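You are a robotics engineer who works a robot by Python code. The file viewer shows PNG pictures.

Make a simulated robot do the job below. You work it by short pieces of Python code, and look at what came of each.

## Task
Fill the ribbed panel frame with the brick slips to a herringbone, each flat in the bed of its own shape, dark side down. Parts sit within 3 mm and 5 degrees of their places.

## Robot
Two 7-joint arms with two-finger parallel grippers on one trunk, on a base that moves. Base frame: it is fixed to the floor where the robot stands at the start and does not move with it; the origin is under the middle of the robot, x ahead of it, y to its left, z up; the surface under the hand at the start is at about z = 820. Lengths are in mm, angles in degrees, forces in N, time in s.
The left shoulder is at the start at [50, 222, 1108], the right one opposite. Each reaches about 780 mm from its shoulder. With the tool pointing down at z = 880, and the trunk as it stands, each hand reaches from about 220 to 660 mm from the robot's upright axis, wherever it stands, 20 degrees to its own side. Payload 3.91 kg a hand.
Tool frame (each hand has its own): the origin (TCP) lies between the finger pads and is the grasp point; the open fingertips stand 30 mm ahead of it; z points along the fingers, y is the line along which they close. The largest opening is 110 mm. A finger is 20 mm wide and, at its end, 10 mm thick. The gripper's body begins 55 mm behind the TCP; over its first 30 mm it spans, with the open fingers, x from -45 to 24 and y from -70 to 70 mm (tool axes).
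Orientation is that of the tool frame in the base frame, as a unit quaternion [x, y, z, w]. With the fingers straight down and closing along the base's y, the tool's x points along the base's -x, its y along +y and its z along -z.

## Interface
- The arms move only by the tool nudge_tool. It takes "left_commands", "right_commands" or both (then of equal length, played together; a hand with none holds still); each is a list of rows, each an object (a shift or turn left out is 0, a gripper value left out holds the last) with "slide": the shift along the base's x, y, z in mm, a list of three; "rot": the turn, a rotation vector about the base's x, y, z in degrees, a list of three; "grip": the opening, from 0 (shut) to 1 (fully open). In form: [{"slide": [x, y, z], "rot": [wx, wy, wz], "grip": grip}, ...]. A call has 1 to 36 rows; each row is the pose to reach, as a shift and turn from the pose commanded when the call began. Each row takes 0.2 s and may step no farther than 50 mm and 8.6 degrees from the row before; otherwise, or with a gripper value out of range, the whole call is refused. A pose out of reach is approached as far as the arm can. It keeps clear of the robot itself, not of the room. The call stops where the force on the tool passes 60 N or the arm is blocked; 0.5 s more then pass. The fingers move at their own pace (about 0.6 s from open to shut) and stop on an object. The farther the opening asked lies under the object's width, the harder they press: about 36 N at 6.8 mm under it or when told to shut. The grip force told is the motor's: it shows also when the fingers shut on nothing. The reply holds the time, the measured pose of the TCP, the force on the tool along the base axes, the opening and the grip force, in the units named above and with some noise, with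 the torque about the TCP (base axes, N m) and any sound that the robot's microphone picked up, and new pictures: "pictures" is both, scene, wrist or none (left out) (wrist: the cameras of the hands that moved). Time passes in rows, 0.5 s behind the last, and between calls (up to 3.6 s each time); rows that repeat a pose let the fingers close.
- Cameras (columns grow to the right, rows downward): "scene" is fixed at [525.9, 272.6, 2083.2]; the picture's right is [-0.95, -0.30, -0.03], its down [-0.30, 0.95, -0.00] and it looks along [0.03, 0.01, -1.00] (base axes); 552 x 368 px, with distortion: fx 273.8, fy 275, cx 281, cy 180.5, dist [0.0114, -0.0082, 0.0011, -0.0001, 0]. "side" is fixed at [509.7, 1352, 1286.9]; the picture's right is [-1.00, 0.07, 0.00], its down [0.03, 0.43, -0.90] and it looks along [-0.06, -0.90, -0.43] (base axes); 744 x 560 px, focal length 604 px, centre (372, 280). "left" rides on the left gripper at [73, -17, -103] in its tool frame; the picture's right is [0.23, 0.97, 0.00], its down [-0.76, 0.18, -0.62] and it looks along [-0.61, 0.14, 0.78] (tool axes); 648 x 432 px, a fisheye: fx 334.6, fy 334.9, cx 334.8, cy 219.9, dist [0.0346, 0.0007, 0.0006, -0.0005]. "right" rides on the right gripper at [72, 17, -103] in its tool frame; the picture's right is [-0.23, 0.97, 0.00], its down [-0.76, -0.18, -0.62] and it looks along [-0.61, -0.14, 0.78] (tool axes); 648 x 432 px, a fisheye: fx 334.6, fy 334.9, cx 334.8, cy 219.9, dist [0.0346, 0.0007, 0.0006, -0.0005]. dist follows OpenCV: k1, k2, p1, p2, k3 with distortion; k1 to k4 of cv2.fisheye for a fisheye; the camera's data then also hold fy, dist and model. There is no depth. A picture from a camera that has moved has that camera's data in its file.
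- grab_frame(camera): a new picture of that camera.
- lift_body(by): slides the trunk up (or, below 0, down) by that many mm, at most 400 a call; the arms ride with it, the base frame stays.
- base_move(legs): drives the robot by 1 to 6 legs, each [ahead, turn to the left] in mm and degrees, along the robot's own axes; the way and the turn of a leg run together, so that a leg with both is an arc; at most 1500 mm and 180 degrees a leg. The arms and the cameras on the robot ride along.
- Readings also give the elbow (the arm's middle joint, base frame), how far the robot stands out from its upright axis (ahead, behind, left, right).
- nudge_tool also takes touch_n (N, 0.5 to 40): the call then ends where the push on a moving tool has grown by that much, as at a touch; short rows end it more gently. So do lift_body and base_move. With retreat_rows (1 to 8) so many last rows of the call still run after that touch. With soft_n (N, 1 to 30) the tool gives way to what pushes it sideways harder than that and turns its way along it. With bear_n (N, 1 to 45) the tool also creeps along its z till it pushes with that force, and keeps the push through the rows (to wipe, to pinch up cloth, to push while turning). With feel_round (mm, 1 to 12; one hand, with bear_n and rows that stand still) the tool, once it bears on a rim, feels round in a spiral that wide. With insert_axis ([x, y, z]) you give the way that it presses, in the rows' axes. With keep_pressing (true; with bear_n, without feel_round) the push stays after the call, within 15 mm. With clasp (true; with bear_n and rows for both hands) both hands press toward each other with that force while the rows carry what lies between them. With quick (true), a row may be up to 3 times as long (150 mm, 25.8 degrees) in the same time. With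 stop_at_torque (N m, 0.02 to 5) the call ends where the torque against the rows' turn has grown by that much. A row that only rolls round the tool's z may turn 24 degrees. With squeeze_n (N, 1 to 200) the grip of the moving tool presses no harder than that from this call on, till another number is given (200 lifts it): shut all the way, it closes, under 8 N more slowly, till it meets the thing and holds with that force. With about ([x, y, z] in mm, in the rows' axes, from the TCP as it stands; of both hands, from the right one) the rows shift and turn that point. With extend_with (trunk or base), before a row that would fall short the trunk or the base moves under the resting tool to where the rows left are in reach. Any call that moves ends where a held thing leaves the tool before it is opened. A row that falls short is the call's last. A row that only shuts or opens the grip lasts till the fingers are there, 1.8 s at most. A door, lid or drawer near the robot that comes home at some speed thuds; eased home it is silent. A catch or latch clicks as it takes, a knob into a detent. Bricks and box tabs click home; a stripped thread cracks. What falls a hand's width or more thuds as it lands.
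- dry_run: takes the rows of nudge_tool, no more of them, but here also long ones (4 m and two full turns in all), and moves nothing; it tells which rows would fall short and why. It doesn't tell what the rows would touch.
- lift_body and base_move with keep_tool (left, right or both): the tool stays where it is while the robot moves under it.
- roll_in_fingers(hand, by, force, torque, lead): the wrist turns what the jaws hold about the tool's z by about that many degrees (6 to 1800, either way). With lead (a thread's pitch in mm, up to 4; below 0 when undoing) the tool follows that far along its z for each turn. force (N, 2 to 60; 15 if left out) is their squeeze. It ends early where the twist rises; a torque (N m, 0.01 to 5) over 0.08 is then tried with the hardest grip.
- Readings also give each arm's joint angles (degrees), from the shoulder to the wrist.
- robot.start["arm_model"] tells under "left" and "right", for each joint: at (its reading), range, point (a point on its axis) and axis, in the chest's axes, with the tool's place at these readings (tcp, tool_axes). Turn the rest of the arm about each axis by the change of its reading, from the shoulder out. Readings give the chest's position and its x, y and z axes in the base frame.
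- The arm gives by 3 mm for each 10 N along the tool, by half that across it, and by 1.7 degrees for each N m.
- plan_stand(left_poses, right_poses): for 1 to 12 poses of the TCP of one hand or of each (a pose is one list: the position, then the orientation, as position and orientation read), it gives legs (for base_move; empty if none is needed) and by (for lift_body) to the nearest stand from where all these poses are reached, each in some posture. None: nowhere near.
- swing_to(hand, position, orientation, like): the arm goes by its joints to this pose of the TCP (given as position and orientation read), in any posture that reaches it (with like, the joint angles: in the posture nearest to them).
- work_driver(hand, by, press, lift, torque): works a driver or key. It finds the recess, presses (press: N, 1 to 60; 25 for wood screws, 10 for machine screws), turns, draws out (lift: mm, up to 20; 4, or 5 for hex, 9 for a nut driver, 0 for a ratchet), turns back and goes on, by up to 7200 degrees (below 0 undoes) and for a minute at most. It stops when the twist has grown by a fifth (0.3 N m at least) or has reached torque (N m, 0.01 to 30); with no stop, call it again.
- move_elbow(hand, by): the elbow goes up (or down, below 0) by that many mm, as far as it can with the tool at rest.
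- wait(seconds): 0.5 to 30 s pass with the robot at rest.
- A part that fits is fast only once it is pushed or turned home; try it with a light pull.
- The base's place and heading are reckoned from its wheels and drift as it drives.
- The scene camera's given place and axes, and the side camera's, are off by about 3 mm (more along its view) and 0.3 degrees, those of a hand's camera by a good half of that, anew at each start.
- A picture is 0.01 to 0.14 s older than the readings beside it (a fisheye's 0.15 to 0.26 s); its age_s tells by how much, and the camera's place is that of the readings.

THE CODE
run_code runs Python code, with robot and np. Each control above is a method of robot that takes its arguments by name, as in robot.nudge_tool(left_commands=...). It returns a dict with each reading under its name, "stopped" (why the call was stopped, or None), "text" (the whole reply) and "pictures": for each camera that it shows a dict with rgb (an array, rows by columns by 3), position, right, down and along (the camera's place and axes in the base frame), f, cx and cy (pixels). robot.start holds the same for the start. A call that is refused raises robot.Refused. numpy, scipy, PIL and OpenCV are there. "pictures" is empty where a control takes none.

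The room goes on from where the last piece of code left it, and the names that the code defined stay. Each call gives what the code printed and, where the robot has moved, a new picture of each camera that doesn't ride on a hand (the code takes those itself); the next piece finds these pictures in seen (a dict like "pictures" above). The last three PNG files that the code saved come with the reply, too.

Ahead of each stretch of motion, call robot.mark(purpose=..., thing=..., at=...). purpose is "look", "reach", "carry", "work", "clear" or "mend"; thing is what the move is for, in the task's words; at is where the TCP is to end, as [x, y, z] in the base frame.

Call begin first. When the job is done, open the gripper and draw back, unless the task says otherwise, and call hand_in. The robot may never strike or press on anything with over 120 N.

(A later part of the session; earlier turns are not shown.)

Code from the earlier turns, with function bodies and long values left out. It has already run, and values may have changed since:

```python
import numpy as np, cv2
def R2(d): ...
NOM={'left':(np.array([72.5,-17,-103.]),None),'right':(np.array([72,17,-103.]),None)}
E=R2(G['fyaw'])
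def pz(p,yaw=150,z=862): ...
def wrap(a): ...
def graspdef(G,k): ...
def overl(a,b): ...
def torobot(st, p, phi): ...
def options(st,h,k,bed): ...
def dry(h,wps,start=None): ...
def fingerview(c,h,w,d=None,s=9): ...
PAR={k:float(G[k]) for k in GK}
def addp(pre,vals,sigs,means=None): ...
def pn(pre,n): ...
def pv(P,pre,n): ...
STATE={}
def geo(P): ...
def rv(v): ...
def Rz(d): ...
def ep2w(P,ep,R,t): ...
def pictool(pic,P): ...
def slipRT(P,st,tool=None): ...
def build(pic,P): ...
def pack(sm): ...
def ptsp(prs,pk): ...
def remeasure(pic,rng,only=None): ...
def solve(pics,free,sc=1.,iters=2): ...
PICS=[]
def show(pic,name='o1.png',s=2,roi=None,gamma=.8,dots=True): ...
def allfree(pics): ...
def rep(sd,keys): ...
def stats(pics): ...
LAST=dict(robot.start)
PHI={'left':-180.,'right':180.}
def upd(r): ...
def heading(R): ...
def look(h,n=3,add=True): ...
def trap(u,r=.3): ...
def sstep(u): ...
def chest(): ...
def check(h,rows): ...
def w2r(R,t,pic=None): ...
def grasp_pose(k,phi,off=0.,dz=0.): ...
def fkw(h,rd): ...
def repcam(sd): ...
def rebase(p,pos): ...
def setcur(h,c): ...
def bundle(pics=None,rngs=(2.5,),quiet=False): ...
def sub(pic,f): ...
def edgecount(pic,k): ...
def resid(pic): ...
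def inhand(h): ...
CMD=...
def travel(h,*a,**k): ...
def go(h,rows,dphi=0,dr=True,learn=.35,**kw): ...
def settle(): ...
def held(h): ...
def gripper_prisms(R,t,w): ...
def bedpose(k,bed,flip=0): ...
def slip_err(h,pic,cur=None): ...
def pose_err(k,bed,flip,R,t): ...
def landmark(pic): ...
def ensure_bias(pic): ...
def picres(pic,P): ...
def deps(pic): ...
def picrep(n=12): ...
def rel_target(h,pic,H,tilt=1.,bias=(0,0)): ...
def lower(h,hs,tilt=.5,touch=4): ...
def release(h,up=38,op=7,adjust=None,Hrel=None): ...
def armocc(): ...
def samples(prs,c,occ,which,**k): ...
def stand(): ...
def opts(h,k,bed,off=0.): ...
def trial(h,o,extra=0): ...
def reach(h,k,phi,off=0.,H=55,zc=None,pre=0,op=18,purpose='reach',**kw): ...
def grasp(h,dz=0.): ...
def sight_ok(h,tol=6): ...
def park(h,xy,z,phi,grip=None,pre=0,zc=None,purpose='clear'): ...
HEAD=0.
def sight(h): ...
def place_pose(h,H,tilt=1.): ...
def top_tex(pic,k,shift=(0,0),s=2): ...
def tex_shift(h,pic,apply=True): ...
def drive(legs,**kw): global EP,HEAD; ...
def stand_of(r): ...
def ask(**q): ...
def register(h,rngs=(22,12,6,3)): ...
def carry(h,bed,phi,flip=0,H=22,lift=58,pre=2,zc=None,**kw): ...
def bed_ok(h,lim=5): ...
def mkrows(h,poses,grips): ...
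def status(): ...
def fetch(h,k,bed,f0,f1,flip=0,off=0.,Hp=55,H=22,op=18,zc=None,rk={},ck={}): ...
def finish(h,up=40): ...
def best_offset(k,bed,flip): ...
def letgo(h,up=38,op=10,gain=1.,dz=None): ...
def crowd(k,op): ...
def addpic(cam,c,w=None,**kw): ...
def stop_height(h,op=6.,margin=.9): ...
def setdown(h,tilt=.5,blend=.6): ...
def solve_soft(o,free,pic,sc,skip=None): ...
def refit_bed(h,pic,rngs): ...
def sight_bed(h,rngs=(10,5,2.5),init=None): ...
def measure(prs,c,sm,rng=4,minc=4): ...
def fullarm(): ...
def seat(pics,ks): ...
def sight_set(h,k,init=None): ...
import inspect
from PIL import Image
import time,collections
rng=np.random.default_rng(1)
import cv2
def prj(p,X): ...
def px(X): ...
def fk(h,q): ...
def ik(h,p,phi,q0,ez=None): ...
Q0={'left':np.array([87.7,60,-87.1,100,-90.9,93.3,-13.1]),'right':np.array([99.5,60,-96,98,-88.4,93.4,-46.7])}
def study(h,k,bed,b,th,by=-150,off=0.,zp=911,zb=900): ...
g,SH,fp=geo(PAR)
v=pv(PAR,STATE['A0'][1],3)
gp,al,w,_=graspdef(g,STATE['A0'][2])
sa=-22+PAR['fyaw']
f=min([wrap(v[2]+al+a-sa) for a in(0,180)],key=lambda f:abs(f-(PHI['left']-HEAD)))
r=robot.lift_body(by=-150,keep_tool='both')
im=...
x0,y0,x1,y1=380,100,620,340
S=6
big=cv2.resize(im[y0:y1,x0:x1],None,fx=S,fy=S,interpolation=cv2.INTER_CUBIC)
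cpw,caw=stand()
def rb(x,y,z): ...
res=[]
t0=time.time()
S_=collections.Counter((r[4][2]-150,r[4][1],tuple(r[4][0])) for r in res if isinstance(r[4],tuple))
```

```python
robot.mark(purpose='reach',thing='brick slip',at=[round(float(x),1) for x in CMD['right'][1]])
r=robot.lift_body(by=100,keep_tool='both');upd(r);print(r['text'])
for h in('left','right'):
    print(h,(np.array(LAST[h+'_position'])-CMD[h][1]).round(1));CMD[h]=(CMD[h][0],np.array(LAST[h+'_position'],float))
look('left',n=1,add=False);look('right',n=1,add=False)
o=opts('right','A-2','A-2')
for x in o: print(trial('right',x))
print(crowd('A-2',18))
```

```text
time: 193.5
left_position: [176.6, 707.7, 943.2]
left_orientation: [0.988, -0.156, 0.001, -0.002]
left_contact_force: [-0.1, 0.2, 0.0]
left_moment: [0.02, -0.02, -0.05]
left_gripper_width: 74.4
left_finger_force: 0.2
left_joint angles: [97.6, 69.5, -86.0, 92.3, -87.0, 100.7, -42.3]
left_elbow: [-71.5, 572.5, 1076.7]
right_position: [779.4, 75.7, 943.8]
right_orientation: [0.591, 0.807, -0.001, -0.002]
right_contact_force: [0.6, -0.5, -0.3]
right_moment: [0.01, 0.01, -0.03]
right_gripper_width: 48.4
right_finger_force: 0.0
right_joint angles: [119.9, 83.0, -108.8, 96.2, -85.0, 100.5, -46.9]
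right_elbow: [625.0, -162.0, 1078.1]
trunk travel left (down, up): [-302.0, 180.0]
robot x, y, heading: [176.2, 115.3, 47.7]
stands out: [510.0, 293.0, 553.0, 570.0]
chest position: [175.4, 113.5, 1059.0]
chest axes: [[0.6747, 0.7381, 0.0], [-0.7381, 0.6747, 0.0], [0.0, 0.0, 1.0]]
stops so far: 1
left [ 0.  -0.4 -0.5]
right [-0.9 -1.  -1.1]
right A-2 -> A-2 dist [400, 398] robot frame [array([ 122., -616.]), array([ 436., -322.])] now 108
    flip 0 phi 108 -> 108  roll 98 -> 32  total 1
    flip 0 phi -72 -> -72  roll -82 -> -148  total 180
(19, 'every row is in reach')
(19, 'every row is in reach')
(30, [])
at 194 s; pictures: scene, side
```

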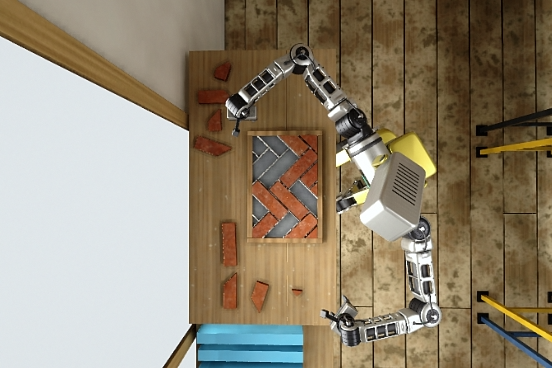

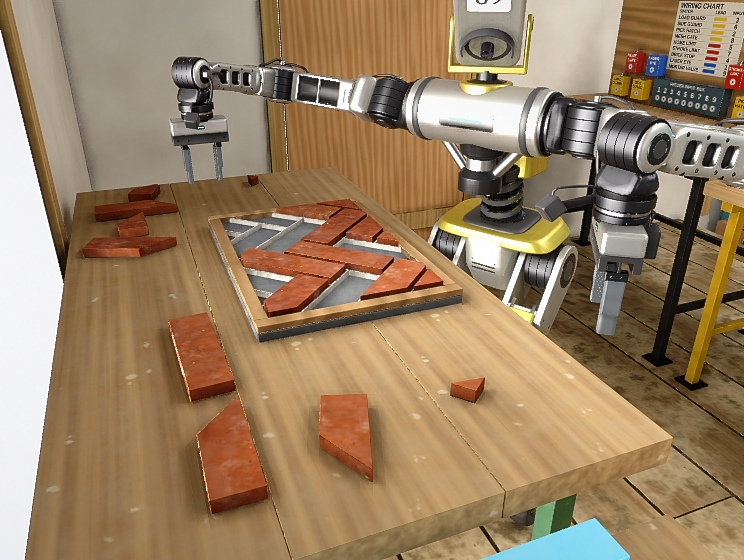

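```python
fetch('right','A-2','A-2',o[0]['f0'],o[0]['f1'],Hp=48)
print(LAST['right_elbow'])
```

```text
[right 10 rows] t=195.8 stop=None pos=[711.8, -211.0, 910.4] F=[0.0, -0.6, -0.2] M=[-0.01, -0.05, -0.01] w=42.7 gf=0.0 q=[91, 129, -82, 102, -89, 99, -88] chestz=1057.4 {"right joints allow a turn about the tool's z of": [260.0, -80.0], 'stops so far': 1}
  reading - aim [-0.01  1.16  0.68 -0.14 -0.19  0.07]
Traceback (most recent call last):
  File "code53", line 4, in fetch
    pic=reach(h,k,f0,off=off,H=Hp,op=op,zc=zc,**rk);show(pic,'o1.png',1.5);sight_ok(h)
  File "code36", line 7, in reach
    go(h,rows,dp);settle();return sight(h)
                                  ~~~~~^^^
  File "code41", line 5, in sight
    remeasure(pic,rng,only=lambda n:n==k);solve([pic],pn(STATE[k][1],3),sc=max(1,rng/3))
    ~~~~~~~~~^^^^^^^^^^^^^^^^^^^^^^^^^^^^
  File "code19", line 105, in remeasure
    X=pts(prs,ps);ok=np.ones(len(ps),bool)
TypeError: 'list' object is not callable
at 196 s; pictures: scene, side
```

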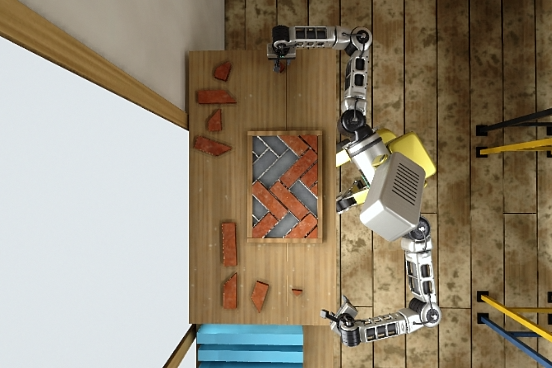

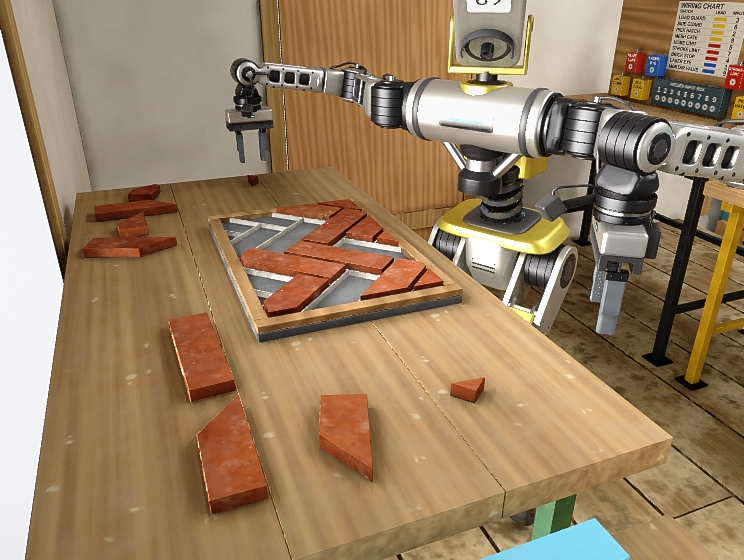

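```python
import linecache,dis,types,re
_mine=set('ps f k v p h t0 res rng i e1 e2 z a r sp_ im prj x0 y0 x1 y1 S big cp ca rb px dz c P AM fk ik R t pts Q0 study b th bed g SH fp bedpoly kk xy yaw gp al w o out s y ft sa cpw caw rr res_old S_ x _'.split())
def _gl(co):
    _s={I.argval for I in dis.get_instructions(co) if I.opname in('LOAD_GLOBAL','LOAD_NAME')}
    for _c in co.co_consts:
        if isinstance(_c,types.CodeType): _s|=_gl(_c)
    return _s
for _n,_f in list(globals().items()):
    if isinstance(_f,types.FunctionType) and _f.__code__.co_filename.startswith('code'):
        _x=_gl(_f.__code__)&_mine
        if _x: print(_n,_f.__code__.co_filename,_x)
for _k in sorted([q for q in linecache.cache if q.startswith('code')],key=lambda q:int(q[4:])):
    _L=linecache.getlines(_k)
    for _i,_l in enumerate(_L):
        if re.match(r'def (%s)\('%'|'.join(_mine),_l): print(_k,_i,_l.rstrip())
```

```text
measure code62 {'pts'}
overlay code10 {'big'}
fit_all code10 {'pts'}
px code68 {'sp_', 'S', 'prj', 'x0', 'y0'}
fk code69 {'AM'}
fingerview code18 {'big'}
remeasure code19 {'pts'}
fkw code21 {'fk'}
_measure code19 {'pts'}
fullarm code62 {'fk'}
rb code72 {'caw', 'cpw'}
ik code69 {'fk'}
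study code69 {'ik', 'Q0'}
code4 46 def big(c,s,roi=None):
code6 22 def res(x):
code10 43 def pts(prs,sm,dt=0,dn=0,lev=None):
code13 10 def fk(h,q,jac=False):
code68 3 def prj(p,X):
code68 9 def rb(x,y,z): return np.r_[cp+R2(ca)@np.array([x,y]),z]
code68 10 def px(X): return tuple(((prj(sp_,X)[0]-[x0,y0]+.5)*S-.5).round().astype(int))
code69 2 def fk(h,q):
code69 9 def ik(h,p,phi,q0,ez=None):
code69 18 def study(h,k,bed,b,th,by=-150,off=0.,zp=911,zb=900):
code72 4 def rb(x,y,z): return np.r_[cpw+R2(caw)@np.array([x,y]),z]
at 196 s; pictures: none, as the robot has not moved
```

```python
import ast
def _src(code,name):
    T_=''.join(linecache.getlines(code))
    return [ast.get_source_segment(T_,n) for n in ast.parse(T_).body if isinstance(n,ast.FunctionDef) and n.name==name][-1]
_new=_src('code69','fk').replace('def fk(','def fk2(').replace('AM[h]',"robot.start['arm_model'][h]");exec(_new)
exec(_src('code69','ik').replace('fk(h','fk2(h'))
for _c,_n in(('code4','big'),('code10','pts'),('code13','fk')):
    print(_src(_c,_n));exec(_src(_c,_n))
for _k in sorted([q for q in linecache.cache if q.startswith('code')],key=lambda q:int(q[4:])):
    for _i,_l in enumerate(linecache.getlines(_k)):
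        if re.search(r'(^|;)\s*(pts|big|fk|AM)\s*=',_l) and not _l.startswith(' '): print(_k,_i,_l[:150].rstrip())
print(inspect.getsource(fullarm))
print(len(PICS),PICS[-1]['id'],PICS[-1].keys())
```

```text
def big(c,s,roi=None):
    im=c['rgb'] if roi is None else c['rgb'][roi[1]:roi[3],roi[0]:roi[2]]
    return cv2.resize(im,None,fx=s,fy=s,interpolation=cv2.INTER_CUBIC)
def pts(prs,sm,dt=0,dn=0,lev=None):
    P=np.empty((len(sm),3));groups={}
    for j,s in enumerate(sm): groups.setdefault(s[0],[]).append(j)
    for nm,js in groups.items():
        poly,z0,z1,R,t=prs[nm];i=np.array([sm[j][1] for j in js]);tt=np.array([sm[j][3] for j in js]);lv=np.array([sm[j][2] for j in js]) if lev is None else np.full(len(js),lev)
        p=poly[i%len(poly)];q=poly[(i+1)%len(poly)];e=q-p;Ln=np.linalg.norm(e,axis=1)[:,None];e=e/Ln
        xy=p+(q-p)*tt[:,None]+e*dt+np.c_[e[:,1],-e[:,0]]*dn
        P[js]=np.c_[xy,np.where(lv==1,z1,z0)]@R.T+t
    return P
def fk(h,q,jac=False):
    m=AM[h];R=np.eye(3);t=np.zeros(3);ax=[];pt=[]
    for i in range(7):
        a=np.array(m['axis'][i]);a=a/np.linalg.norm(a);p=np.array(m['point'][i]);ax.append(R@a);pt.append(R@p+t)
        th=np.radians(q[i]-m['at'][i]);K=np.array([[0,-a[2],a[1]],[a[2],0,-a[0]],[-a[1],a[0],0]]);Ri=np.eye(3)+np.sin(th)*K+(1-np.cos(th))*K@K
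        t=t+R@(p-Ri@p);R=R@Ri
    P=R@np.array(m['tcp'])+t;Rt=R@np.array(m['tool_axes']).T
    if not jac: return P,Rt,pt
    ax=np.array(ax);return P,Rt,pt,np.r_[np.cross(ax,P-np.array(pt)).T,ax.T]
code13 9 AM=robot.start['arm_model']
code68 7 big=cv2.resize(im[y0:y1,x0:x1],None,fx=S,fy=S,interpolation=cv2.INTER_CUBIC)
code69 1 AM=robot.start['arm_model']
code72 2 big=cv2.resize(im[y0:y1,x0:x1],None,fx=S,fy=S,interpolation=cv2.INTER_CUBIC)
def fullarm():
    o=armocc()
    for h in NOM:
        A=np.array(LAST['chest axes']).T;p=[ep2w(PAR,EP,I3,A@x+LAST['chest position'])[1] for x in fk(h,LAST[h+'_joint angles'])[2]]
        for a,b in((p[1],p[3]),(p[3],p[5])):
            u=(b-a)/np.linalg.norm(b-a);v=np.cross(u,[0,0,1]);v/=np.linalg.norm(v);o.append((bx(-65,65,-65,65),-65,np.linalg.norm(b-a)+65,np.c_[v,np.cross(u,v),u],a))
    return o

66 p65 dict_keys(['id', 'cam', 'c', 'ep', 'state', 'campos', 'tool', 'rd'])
at 196 s; pictures: none, as the robot has not moved
```

```python
PICS.pop()
pic=sight('right');show(pic,'o1.png',2);sight_ok('right')
```

```text
slip A-2 moved by [ 1.3  -1.05  0.67] pic [ 0.02  0.26 -0.07  0.01  0.01 -0.   42.81] edges {0: 16, 1: 8, 2: 11} res 0.22 with ['A-2']
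at 196 s; pictures: o1.png
```

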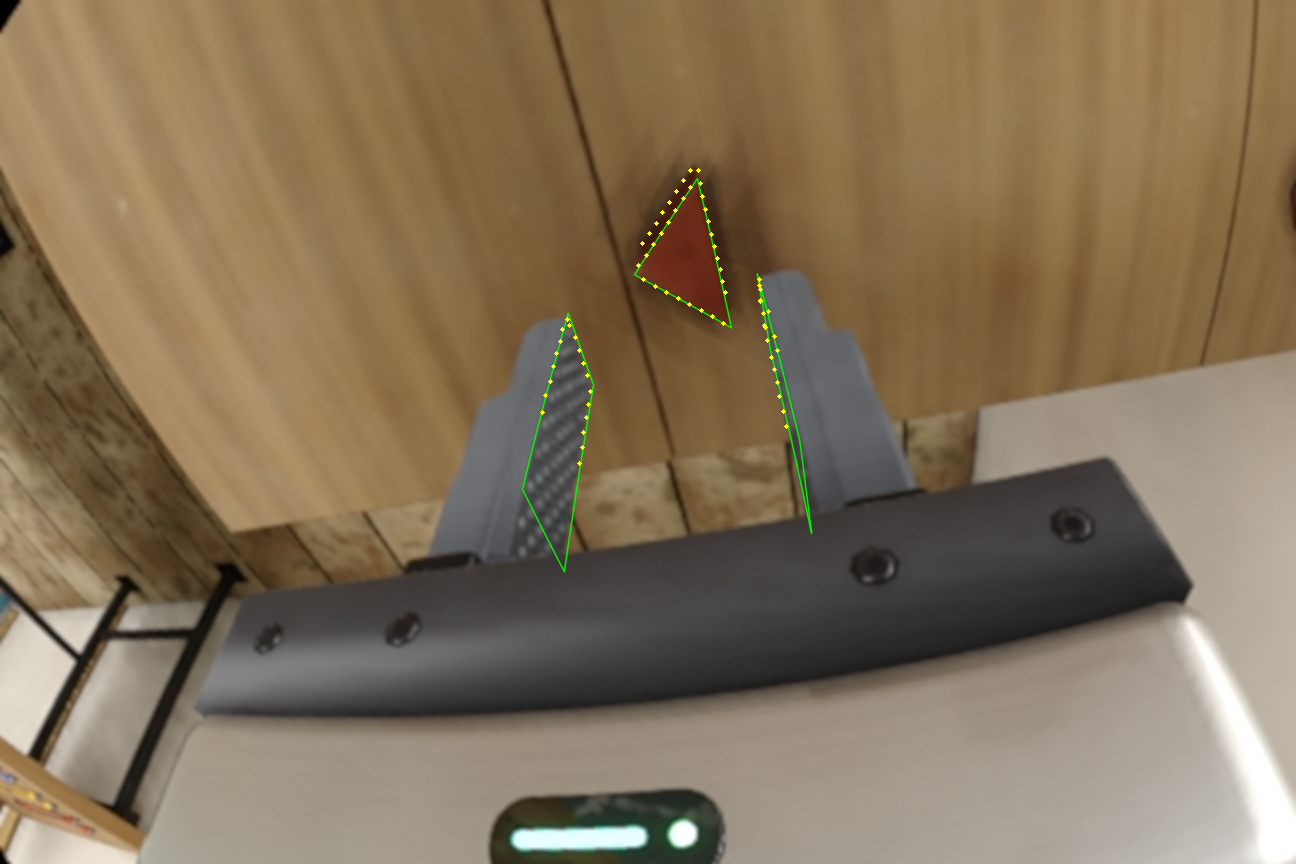

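```python
grasp('right')
pic=carry('right','A-2',o[0]['f1'],H=22);show(pic,'o2.png',2);bed_ok('right');print(LAST['right_elbow'])
```

```text
[right 7 rows] t=198.5 stop=None pos=[712.3, -213.4, 861.7] F=[-0.7, -0.1, 0.4] M=[0.0, 0.03, 0.01] w=22.6 gf=32.6 q=[93, 129, -92, 102, -92, 91, -88] chestz=1058.5 {'left_mean force': [-0.34, 0.01, 0.14], 'right_mean force': [-0.41, -0.06, 0.07], "right joints allow a turn about the tool's z of": [260.0, -80.0], 'stops so far': 1}
  reading - aim [-0.81  0.78  0.22 -0.25  0.05 -0.12]
  width 22.6 of 23.6 force 32.6
  expected: grasp point xy [-0.23 -0.76] depth 5.99 yaw 0.15 tilt [-0.1 -0.3]
  seen:     grasp point xy [-0.25  0.19] depth 5.99 yaw 0.17 tilt [-0.23 -0.18] {0: 21, 1: 6, 2: 5} 0.36 w 22.91
  [right 17 rows] t=202.2 stop=None pos=[710.3, 217.8, 901.5] F=[0.3, 0.2, -0.6] M=[0.02, 0.0, 0.02] w=22.6 gf=32.7 q=[87, 64, -80, 101, -90, 97, -22] chestz=1059.2 {"right joints allow a turn about the tool's z of": [190.0, -150.0], 'stops so far': 1}
  reading - aim [ 2.95 -0.47  1.83  0.09 -0.07 -0.02]
  pic [-0.73  2.41 -1.32  0.02  0.25 -0.04 22.81] sd [0.1  0.19 0.22 0.09 0.08 0.05] n 298 res 0.24 0.13 {0: 21, 1: 6, 2: 5}
  hand: grasp point xy [-0.19  0.  ] depth 5.95 yaw 0.33 tilt [-0.11 -0.25]
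  vs bed: {'dxy': array([1.94, 1.78]), 'turn': 0.18, 'z': array([22.8, 22.7, 22.5]), 'gaps': array([ 3.6,  5.2, -1.1])}
[665.1, -62.3, 1054.7]
at 203 s; pictures: scene, side, o2.png
```

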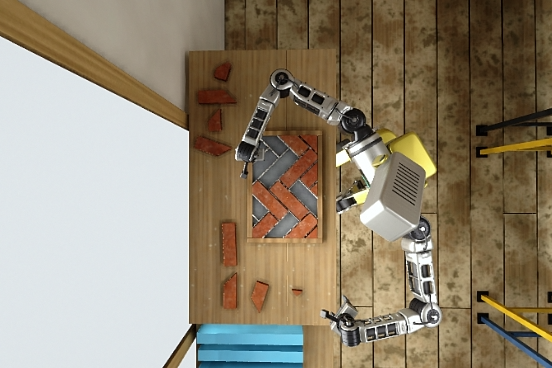

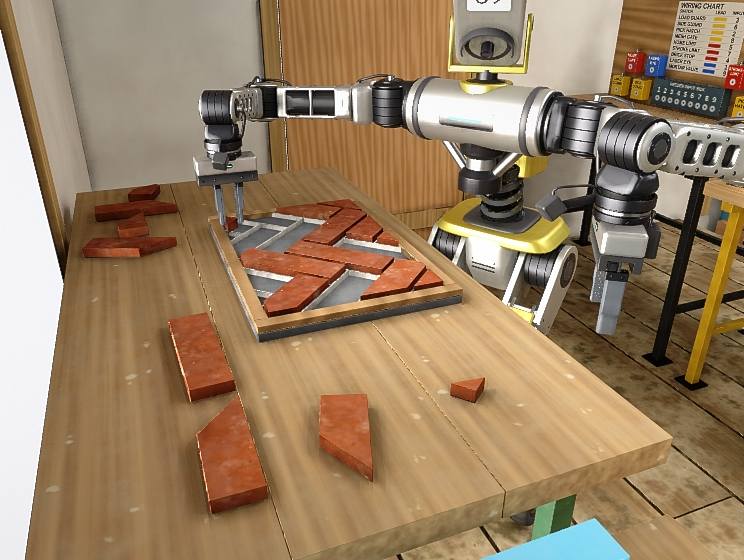

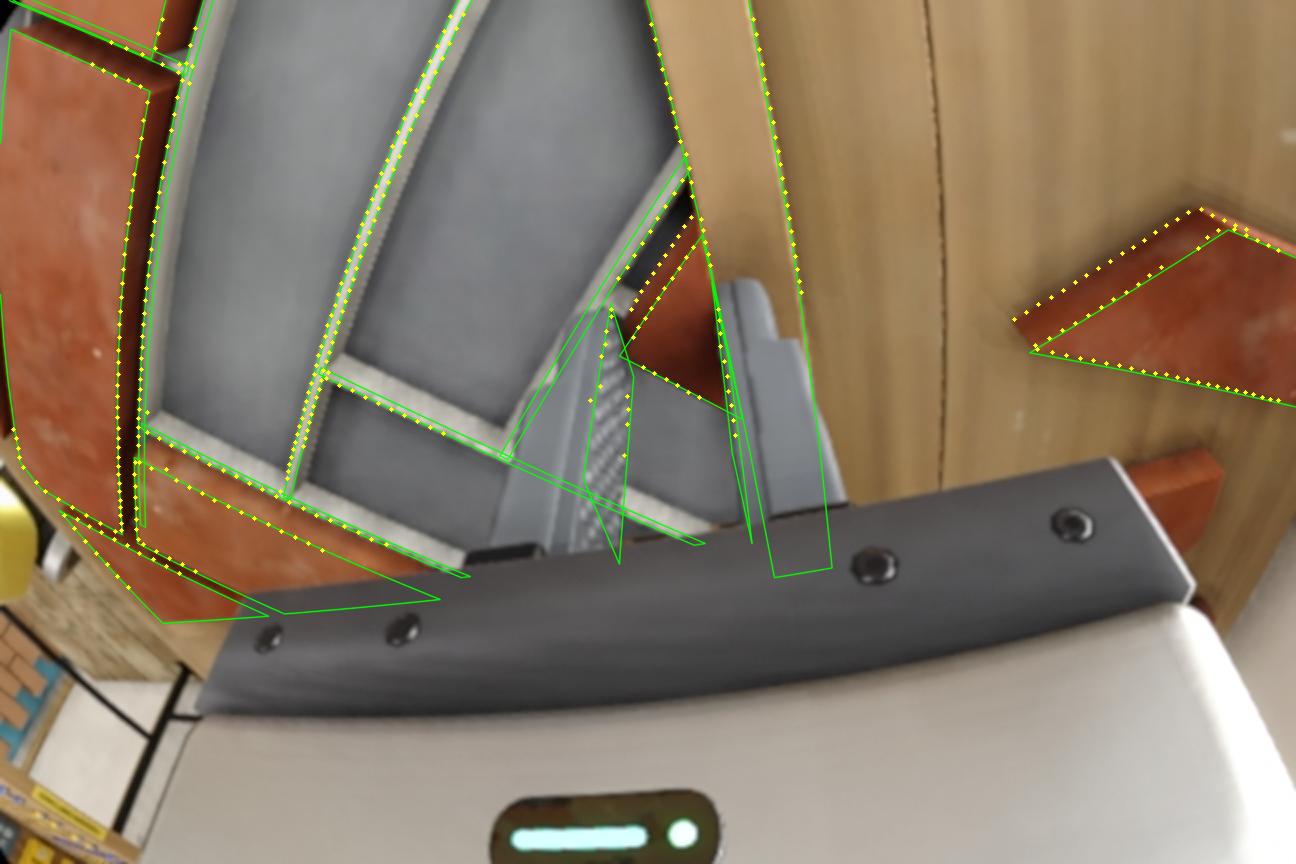

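```python
finish('right',up=62)
```

```text
finger limit 0.3 rimF from 22.7
  [right 7 rows] t=204.4 stop=None pos=[707.5, 216.6, 881.0] F=[0.2, -0.7, 0.6] M=[0.0, 0.03, -0.01] w=22.6 gf=32.3 q=[84, 64, -81, 102, -92, 95, -22] chestz=1059.2 {"right joints allow a turn about the tool's z of": [190.0, -150.0], 'stops so far': 1}
  reading - aim [ 0.23  0.54  1.35 -0.14  0.16 -0.09]
  mean force [0.25, -0.5, -0.41] [0.03, 0.01, 0.02]
  pic [-0.58  1.56 -1.6   0.02  0.19 -0.06 22.83] sd [0.07 0.15 0.18 0.08 0.07 0.04] n 307 res 0.17 0.25 {0: 20, 1: 6, 2: 1}
  hand: grasp point xy [-0.24  0.08] depth 6.01 yaw 0.17 tilt [-0.29 -0.13]
  vs bed: {'dxy': array([-0.39, -0.32]), 'turn': -0.32, 'z': array([1.7, 1.7, 1.8]), 'gaps': array([2.5, 2.2, 1.8])}
  last shift [ 0.39  0.32 -1.03] 0.32
  [right 8 rows] t=207.1 stop=None pos=[706.4, 216.6, 941.6] F=[0.1, -0.5, 0.6] M=[-0.01, 0.0, 0.04] w=33.7 gf=0.1 q=[90, 63, -77, 101, -87, 103, -22] chestz=1059.2 {"right joints allow a turn about the tool's z of": [190.0, -150.0], 'stops so far': 1}
  reading - aim [-1.26  0.22  0.98  0.09  0.27 -0.09]
  pic [ 0.23  1.9  -0.08 -0.03  0.19 -0.06 34.05] res 0.24 0.04 {0: 6, 1: 7}
  lies flat-fit: {'dxy': array([0.7 , 0.38]), 'turn': 0.38, 'z': array([0., 0., 0.]), 'gaps': array([3.1, 3.4, 0.5])}
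A-2 dz,tilt [-0.24  0.04  0.16] sd [0.71 1.51 1.1  3.51 1.91 1.89] off [0.64 0.3 ] corners z [-0.2 -0.2 -0.3]
at 208 s; pictures: scene, side, o2.png, o3.png
```

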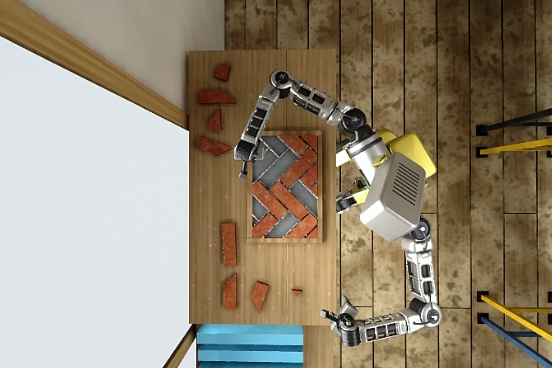

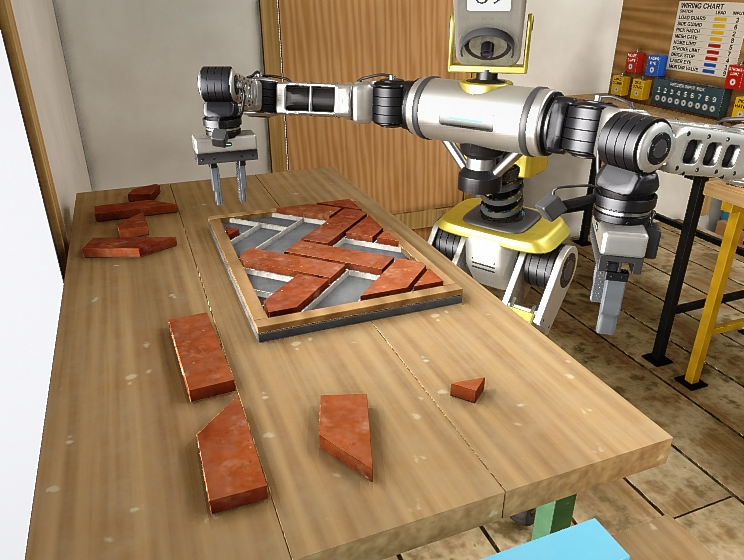

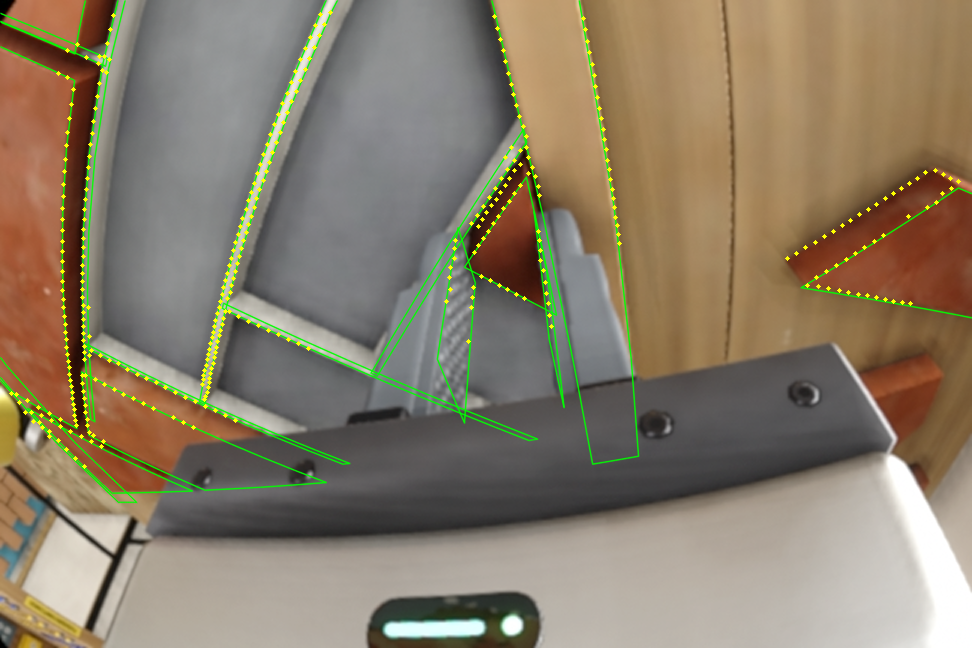

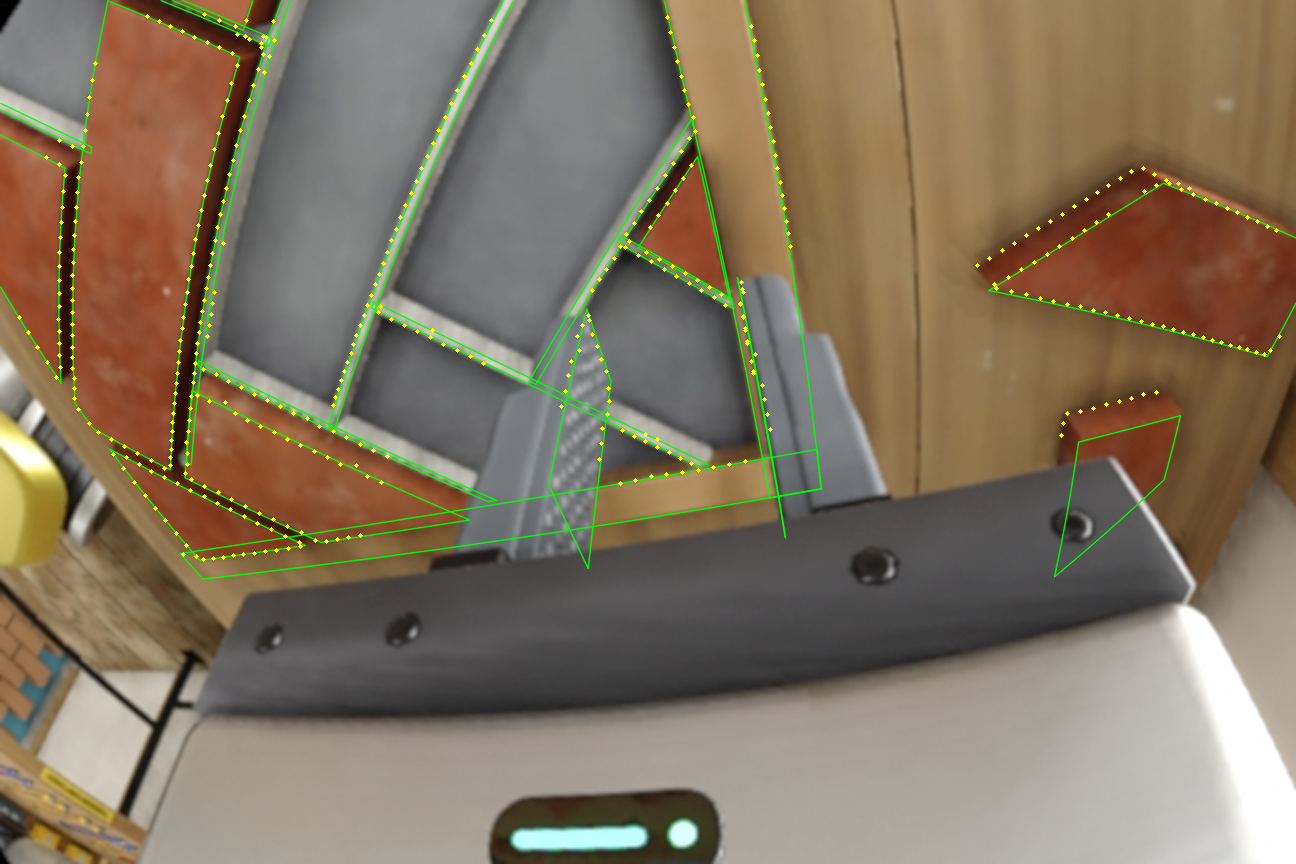

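```python
def _cmp():
    for b,th in(((169,-190),78),((169,-170),78),((166,-175),70),((172,-215),82)):
        print(b,th)
        for k,off in(('A-1',0),('A-1',12),('A-1',-12),('D-2',0),('B1',0),('B-2',0)): study('right',k,k,b,th,by=-52,off=off)
    for b,th in(((191,200),-30),((191,220),-30),((180,225),-38)):
        print(b,th)
        for k,bed in(('A0','A0'),('C0','C0'),('D0','D-1'),('C-2','C-2')): study('left',k,bed,b,th,by=-52)
_cmp()
```

```text
(169, -190) 78
  A-1  0 at [ 292 -731] d563 j2 82 j4 39 j6 94 j7 53/-126 -> at [ 320 -479] d372 j2 97 j4 108 j6 92 j7 -134/45
  A-1  0 at [ 290 -743] d573 j2 79 j4 31 j6 94 j7 48/-131 -> at [ 310 -473] d360 j2 99 j4 111 j6 92 j7 -133/46
  A-1  0 at [ 293 -719] d553 j2 84 j4 46 j6 94 j7 57/-122 -> at [ 330 -486] d384 j2 95 j4 105 j6 92 j7 -136/43
  D-2  0 at [ -51 -750] d537 j2 127 j4 54 j6 94 j7 -66/113 -> at [ 250 -513] d352 j2 111 j4 113 j6 92 j7 -54/125
  B1   0 at [  64 -760] d538 j2 115 j4 53 j6 94 j7 -163/16 -> at [ 423 -259] d374 j2 58 j4 108 j6 92 j7 -7/172
  B-2  0 at [ 184 -734] d529 j2 104 j4 58 j6 93 j7 -60/119 -> at [ 529 -454] d531 j2 53 j4 57 j6 92 j7 -53/126
(169, -170) 78
  A-1  0 at [ 272 -735] d558 j2 85 j4 42 j6 93 j7 52/-127 -> at [ 300 -483] d361 j2 101 j4 111 j6 92 j7 -136/43
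  A-1  0 at [ 270 -747] d569 j2 83 j4 34 j6 94 j7 48/-131 -> at [ 290 -477] d350 j2 102 j4 114 j6 92 j7 -135/44
  A-1  0 at [ 274 -723] d548 j2 93 j4 48 j6 94 j7 56/-123 -> at [ 310 -490] d373 j2 99 j4 108 j6 92 j7 -137/42
  D-2  0 at [ -71 -754] d545 j2 127 j4 50 j6 94 j7 -70/109 -> at [ 230 -517] d345 j2 115 j4 115 j6 92 j7 -56/123
  B1   0 at [  44 -765] d542 j2 116 j4 51 j6 94 j7 -166/13 -> at [ 403 -264] d355 j2 61 j4 112 j6 92 j7 -5/174
  B-2  0 at [ 164 -738] d528 j2 106 j4 58 j6 93 j7 -62/117 -> at [ 509 -458] d516 j2 58 j4 64 j6 92 j7 -51/128
(166, -175) 70
  A-1  0 at [ 377 -691] d572 j2 70 j4 32 j6 94 j7 51/-128 -> at [ 370 -438] d386 j2 84 j4 105 j6 92 j7 -135/44
  A-1  0 at [ 377 -703] d581 j2 65 j4 20 j6 94 j7 44/-135 -> at [ 359 -433] d374 j2 93 j4 108 j6 92 j7 -133/46
  A-1  0 at [ 377 -679] d562 j2 73 j4 40 j6 94 j7 55/-124 -> at [ 381 -443] d398 j2 83 j4 102 j6 92 j7 -136/43
  D-2  0 at [  41 -758] d535 j2 118 j4 55 j6 94 j7 -64/115 -> at [ 306 -481] d364 j2 100 j4 110 j6 92 j7 -53/126
  B1   0 at [ 156 -752] d540 j2 105 j4 53 j6 94 j7 -162/17 -> at [ 442 -206] d391 j2 48 j4 103 j6 92 j7 -9/170
  B-2  0 at [ 271 -709] d535 j2 94 j4 55 j6 94 j7 -60/119 -> at [ 574 -384] d548 j2 41 j4 49 j6 92 j7 -57/122
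(172, -215) 82
  A-1  0 at [ 264 -743] d563 j2 85 j4 39 j6 93 j7 54/-125 -> at [ 310 -494] d376 j2 99 j4 107 j6 92 j7 -134/45
  A-1  0 at [ 262 -755] d573 j2 82 j4 31 j6 94 j7 49/-130 -> at [ 300 -487] d364 j2 101 j4 110 j6 92 j7 -132/47
  A-1  0 at [ 267 -731] d553 j2 93 j4 45 j6 94 j7 58/-121 -> at [ 319 -501] d387 j2 97 j4 104 j6 92 j7 -135/44
  D-2  0 at [ -79 -738] d532 j2 132 j4 57 j6 93 j7 -64/115 -> at [ 238 -523] d354 j2 113 j4 113 j6 92 j7 -52/127
  B1   0 at [  35 -757] d534 j2 119 j4 55 j6 94 j7 -161/18 -> at [ 428 -282] d382 j2 60 j4 106 j6 92 j7 -7/172
  B-2  0 at [ 156 -739] d527 j2 107 j4 59 j6 93 j7 -59/120 -> at [ 520 -483] d537 j2 55 j4 54 j6 92 j7 -54/125
(191, 200) -30
  A0   0 at [484 494] d511 j2 64 j4 65 j6 93 j7 -56/123 -> at [460  84] d432 j2 26 j4 92 j6 92 j7 -39/140
  A0   1 at [484 494] d511 j2 64 j4 65 j6 93 j7 -56/123 -> at [460  84] d432 j2 26 j4 92 j6 92 j7 140/-39
  C0   0 at [370 686] d563 j2 74 j4 39 j6 94 j7 84/-95 -> at [310 303] d272 j2 81 j4 132 j6 92 j7 -54/125
  D0   0 at [254 623] d449 j2 106 j4 87 j6 93 j7 -96/83 -> at [528  -5] d529 j2 3 j4 58 j6 92 j7 -139/40
  C-2  0 at [109 530] d313 j2 139 j4 122 j6 93 j7 8/-171 -> at [435 343] d403 j2 66 j4 100 j6 92 j7 154/-25
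(191, 220) -30
  A0   0 at [494 477] d511 j2 62 j4 65 j6 93 j7 -53/126 -> at [470  67] d447 j2 22 j4 88 j6 92 j7 -39/140
  A0   1 at [494 477] d511 j2 62 j4 65 j6 93 j7 -53/126 -> at [470  67] d447 j2 22 j4 88 j6 92 j7 140/-39
  C0   0 at [380 668] d554 j2 75 j4 45 j6 94 j7 89/-90 -> at [320 286] d277 j2 76 j4 131 j6 92 j7 -50/129
  D0   0 at [264 605] d438 j2 105 j4 90 j6 93 j7 -92/87 -> at [538 -22] d545 j2 -1 j4 50 j6 92 j7 -142/37
  C-2  0 at [119 513] d298 j2 138 j4 126 j6 93 j7 12/-167 -> at [445 326] d408 j2 63 j4 99 j6 92 j7 156/-23
(180, 225) -38
  A0   0 at [434 543] d501 j2 73 j4 70 j6 93 j7 -53/126 -> at [468 135] d427 j2 34 j4 94 j6 92 j7 -37/142
  A0   1 at [434 543] d501 j2 73 j4 70 j6 93 j7 -53/126 -> at [468 135] d427 j2 34 j4 94 j6 92 j7 142/-37
  C0   0 at [295 717] d552 j2 84 j4 46 j6 94 j7 87/-92 -> at [289 330] d262 j2 87 j4 134 j6 92 j7 -52/127
  D0   0 at [189 639] d439 j2 116 j4 90 j6 93 j7 -95/84 -> at [548  56] d524 j2 11 j4 60 j6 92 j7 -137/42
  C-2  0 at [ 58 527] d305 j2 149 j4 124 j6 93 j7 7/-172 -> at [407 387] d393 j2 75 j4 103 j6 92 j7 156/-23
at 208 s; pictures: none, as the robot has not moved
```

```python
def endpoint(h,legs):
    x,y,a=LAST['robot x, y, heading'];cp,ca=chest();q=R2(-ca)@(CMD[h][1][:2]-cp)
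    for d,t in legs:
        x+=d*np.cos(np.radians(a+t/2));y+=d*np.sin(np.radians(a+t/2));a+=t
    return [round(float(v),1) for v in np.r_[np.array([x,y])+R2(a)@q,CMD[h][1][2]]]
def relocate(h,legs):
    robot.mark(purpose='reach',thing='brick slip',at=endpoint(h,legs));r=drive(legs);settle()
    for hh in NOM: CMD[hh]=(CMD[hh][0],np.array(LAST[hh+'_position'],float))
    look('left' if h=='right' else 'right',n=1,add=False);return r
_legs=[[-46,0],[0,61.6],[-218,0],[0,-13.6]];print(stand_of(dict(legs=_legs,by=0)))
_r=relocate('right',_legs)
pic=register('right');show(pic,'o1.png',2)
```

```text
([169.0, -185.0], 78, 0)
time: 213.6
left_position: [-227.2, 272.4, 942.3]
left_orientation: [0.966, 0.259, 0.0, -0.002]
left_contact_force: [0.3, -0.1, 0.5]
left_moment: [0.01, 0.0, -0.03]
left_gripper_width: 74.4
left_finger_force: 0.0
left_joint angles: [98.1, 69.5, -86.7, 92.3, -86.8, 100.6, -42.3]
left_elbow: [-291.4, -4.4, 1076.0]
right_position: [493.1, 338.1, 941.6]
right_orientation: [0.213, 0.977, -0.001, 0.0]
right_contact_force: [0.0, 0.7, -0.4]
right_moment: [-0.01, 0.05, 0.01]
right_gripper_width: 33.7
right_finger_force: 0.1
right_joint angles: [90.3, 62.9, -76.8, 100.7, -87.3, 103.3, -21.7]
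right_elbow: [670.3, 124.1, 1064.9]
trunk travel left (down, up): [-301.0, 181.0]
robot x, y, heading: [213.0, -126.9, 95.6]
stands out: [512.0, 293.0, 553.0, 544.0]
chest position: [215.0, -126.0, 1060.1]
chest axes: [[-0.0971, 0.9953, 0.0], [-0.9953, -0.0971, 0.0001], [0.0001, 0.0, 1.0]]
stops so far: 1
left reading - aim [-1.7  0.6 -0.9] 0.0
right reading - aim [-1.5  0.7  0.6] 0.02
  drift [-4.65  5.75  0.54] 363 0.56
  drift [-4.83  5.92  0.47] 486 0.48
  drift [-4.94  5.95  0.43] 604 0.56
  drift [-4.71  6.44  0.39] 624 0.35
  pic [ 0.19  0.21 -0.2  -0.19  0.13  0.  ] stand [ 166.1 -180.7] 78.2
at 214 s; pictures: scene, side, o1.png
```

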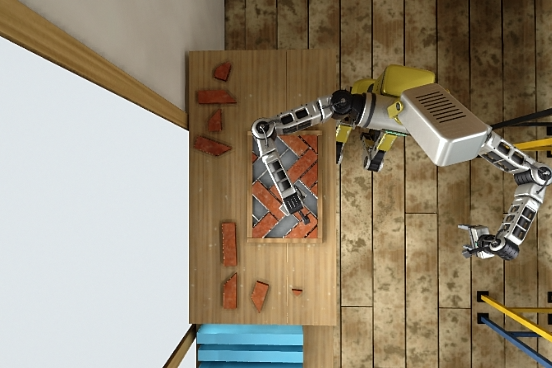

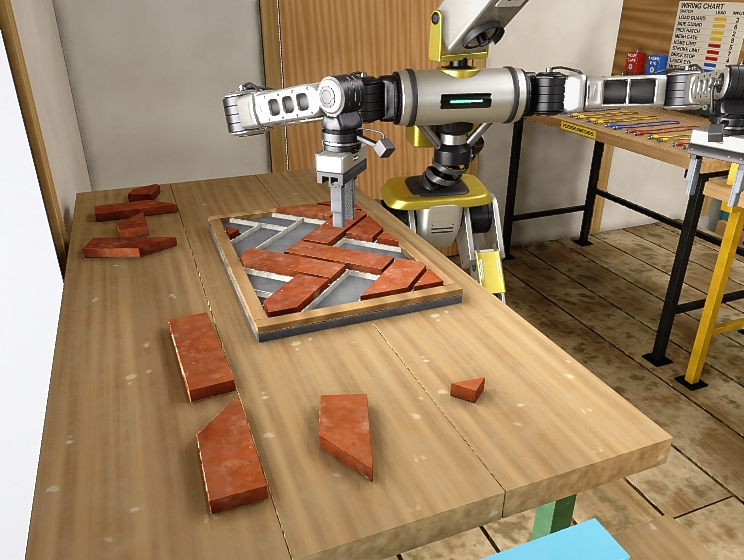

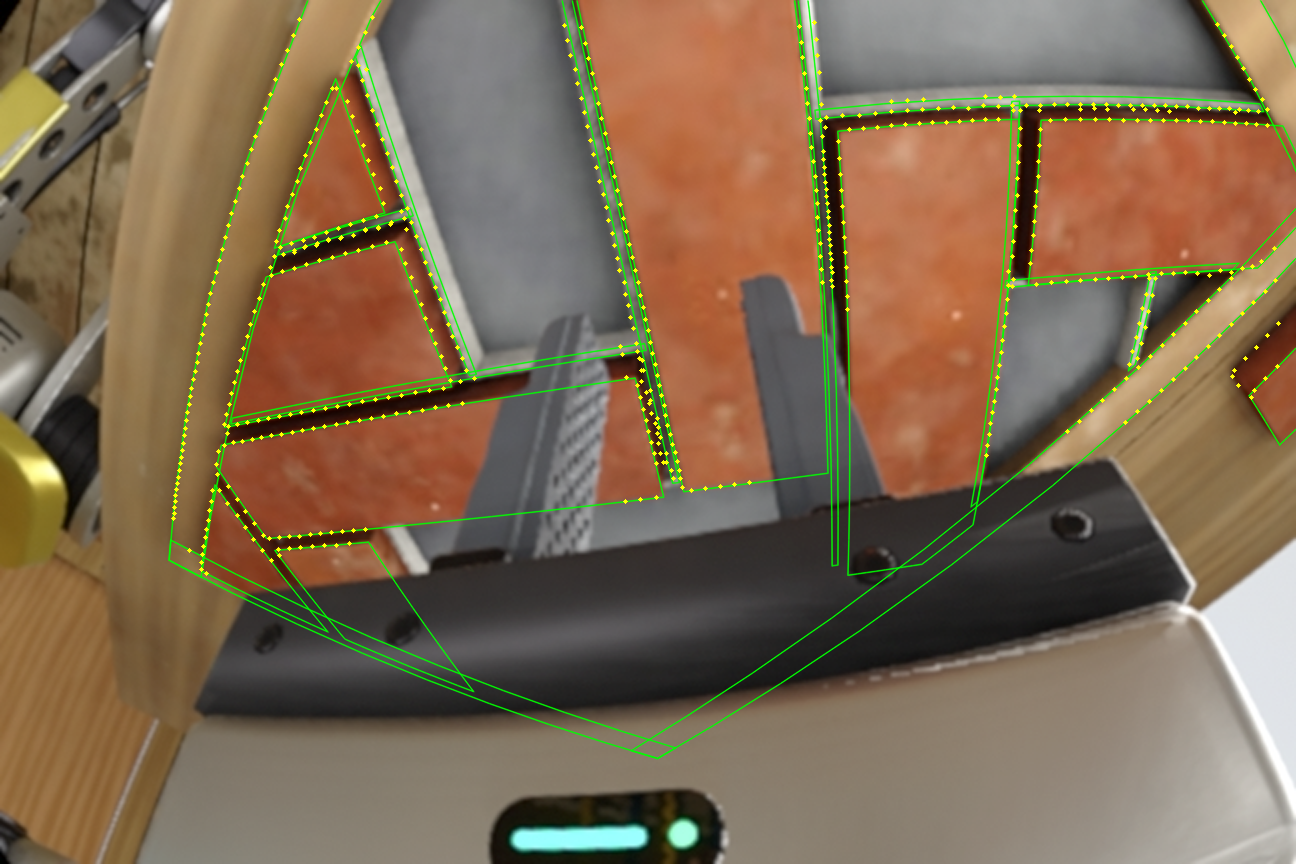

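```python
OP={}
for _k in('A-1','D-2','B1','B-2'):
    OP[_k]=opts('right',_k,_k)
    study('right',_k,_k,(166.1,-180.7),78.2,by=-52)
    for _x in OP[_k]: print('     ',trial('right',_x))
    print('  crowd',crowd(_k,18))
print(PHI)
```

```text
right A-1 -> A-1 dist [563, 369] robot frame [array([ 280., -737.]), array([ 309., -485.])] now 155
    flip 0 phi -2 -> 243  roll -47 -> 146  total 402
    flip 0 phi 178 -> 63  roll 133 -> -34  total 138
  A-1  0 at [ 281 -737] d563 j2 83 j4 39 j6 94 j7 52/-127 -> at [ 309 -485] d369 j2 99 j4 109 j6 92 j7 -136/43
      (19, 'every row is in reach')
      (19, 'every row is in reach')
  crowd (np.float64(21.0), ['B-2'])
right D-2 -> D-2 dist [544, 351] robot frame [array([ -63., -755.]), array([ 239., -519.])] now 155
    flip 0 phi 89 -> 153  roll 75 -> 66  total 130
    flip 0 phi -91 -> -27  roll -105 -> -114  total 310
  D-2  0 at [ -62 -755] d544 j2 127 j4 51 j6 94 j7 -69/110 -> at [ 239 -519] d351 j2 113 j4 113 j6 92 j7 -55/124
      (19, 'every row is in reach')
      (19, 'every row is in reach')
  crowd (30, [])
right B1 -> B1 dist [543, 365] robot frame [array([  52., -765.]), array([ 413., -266.])] now 155
    flip 0 phi 198 -> 153  roll 172 -> 17  total 88
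    flip 0 phi 18 -> -27  roll -8 -> -163  total 183
  B1   0 at [  53 -765] d543 j2 115 j4 51 j6 94 j7 -165/14 -> at [ 413 -266] d365 j2 60 j4 110 j6 92 j7 -7/172
      (19, 'every row is in reach')
      (19, 'every row is in reach')
  crowd (np.float64(11.0), ['B-2'])
right B-2 -> B-2 dist [531, 525] robot frame [array([ 172., -740.]), array([ 519., -460.])] now 155
    flip 0 phi 111 -> 153  roll 69 -> 60  total 87
    flip 0 phi -69 -> -27  roll -111 -> -120  total 267
  B-2  0 at [ 173 -740] d531 j2 105 j4 57 j6 94 j7 -62/117 -> at [ 519 -460] d525 j2 56 j4 60 j6 92 j7 -53/126
      (19, 'every row is in reach')
      (19, 'every row is in reach')
  crowd (30, [])
{'left': np.float64(30.05466466952062), 'right': np.float64(155.45610064974025)}
at 214 s; pictures: scene, side
```

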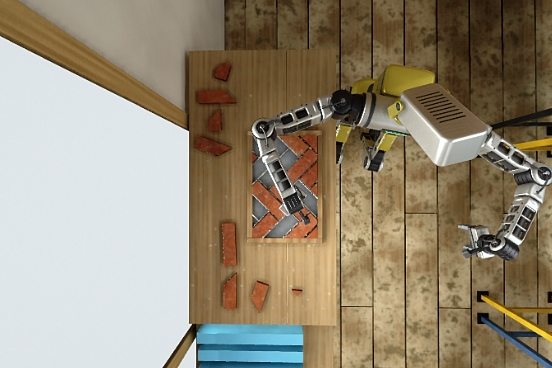

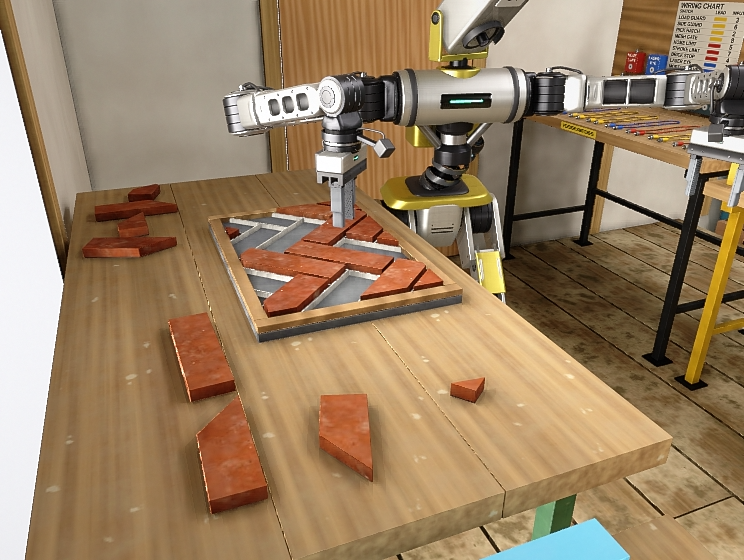

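```python
_x=OP['B-2'][0];fetch('right','B-2','B-2',_x['f0'],_x['f1'],Hp=55);print(LAST['right_elbow'])
```

```text
[right 17 rows] t=217.7 stop=None pos=[933.2, 116.1, 916.0] F=[-0.1, 0.4, -0.2] M=[-0.01, 0.03, 0.0] w=74.8 gf=0.1 q=[85, 105, -77, 57, -93, 98, -63] chestz=1060.5 {"right joints allow a turn about the tool's z of": [230.0, -110.0], 'stops so far': 1}
  reading - aim [-1.2  -0.81 -0.72 -0.03  0.16  0.09]
  slip B-2 moved by [-1.78 -0.8  -0.51] pic [ 1.27  0.55 -0.57 -0.02 -0.17  0.08 74.95] edges {0: 10, 1: 28, 2: 22, 3: 17} res 0.29 with ['B1', 'B-2']
  [right 7 rows] t=220.5 stop=None pos=[933.8, 118.2, 863.1] F=[-0.4, 0.0, 0.0] M=[0.0, 0.06, -0.01] w=56.0 gf=34.8 q=[84, 105, -89, 58, -86, 87, -62] chestz=1060.5 {'left_mean force': [0.03, -0.07, 0.66], 'right_mean force': [0.49, -0.03, -0.07], "right joints allow a turn about the tool's z of": [230.0, -110.0], 'stops so far': 1}
  reading - aim [ 0.66  1.61  0.48  0.04 -0.08  0.05]
  width 56.0 of 56.6 force 34.8
  expected: grasp point xy [-1.51  1.91] depth 5.09 yaw -0.01 tilt [0.02 0.06]
  seen:     grasp point xy [-1.39  0.07] depth 5.11 yaw -0.17 tilt [ 0.31 -0.94] {0: 5, 1: 38, 2: 14, 3: 14} 0.46 w 56.32
  [right 17 rows] t=224.2 stop=None pos=[622.0, 435.7, 899.5] F=[-0.4, -0.4, -1.7] M=[0.03, -0.02, -0.03] w=56.0 gf=34.8 q=[86, 56, -76, 60, -98, 98, -53] chestz=1060.1 {"right joints allow a turn about the tool's z of": [220.0, -110.0], 'stops so far': 1}
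  reading - aim [-0.16  0.41 -1.15 -0.17 -0.2  -0.04]
  pic [-0.65  0.14  0.7  -0.1  -0.06  0.14 56.23] sd [0.16 0.16 0.17 0.05 0.1  0.04] n 386 res 0.16 0.14 {0: 5, 1: 38, 3: 14, 2: 13}
  hand: grasp point xy [-0.97  0.16] depth 4.74 yaw 0.01 tilt [0.2 0. ]
  vs bed: {'dxy': array([-0.84,  0.27]), 'turn': 0.44, 'z': array([21.4, 21.2, 21.6, 22.1]), 'gaps': array([2.9, 1.7, 2.4, 1.7])}
[645.6, 149.3, 1050.9]
at 225 s; pictures: scene, side, o1.png, o2.png
```

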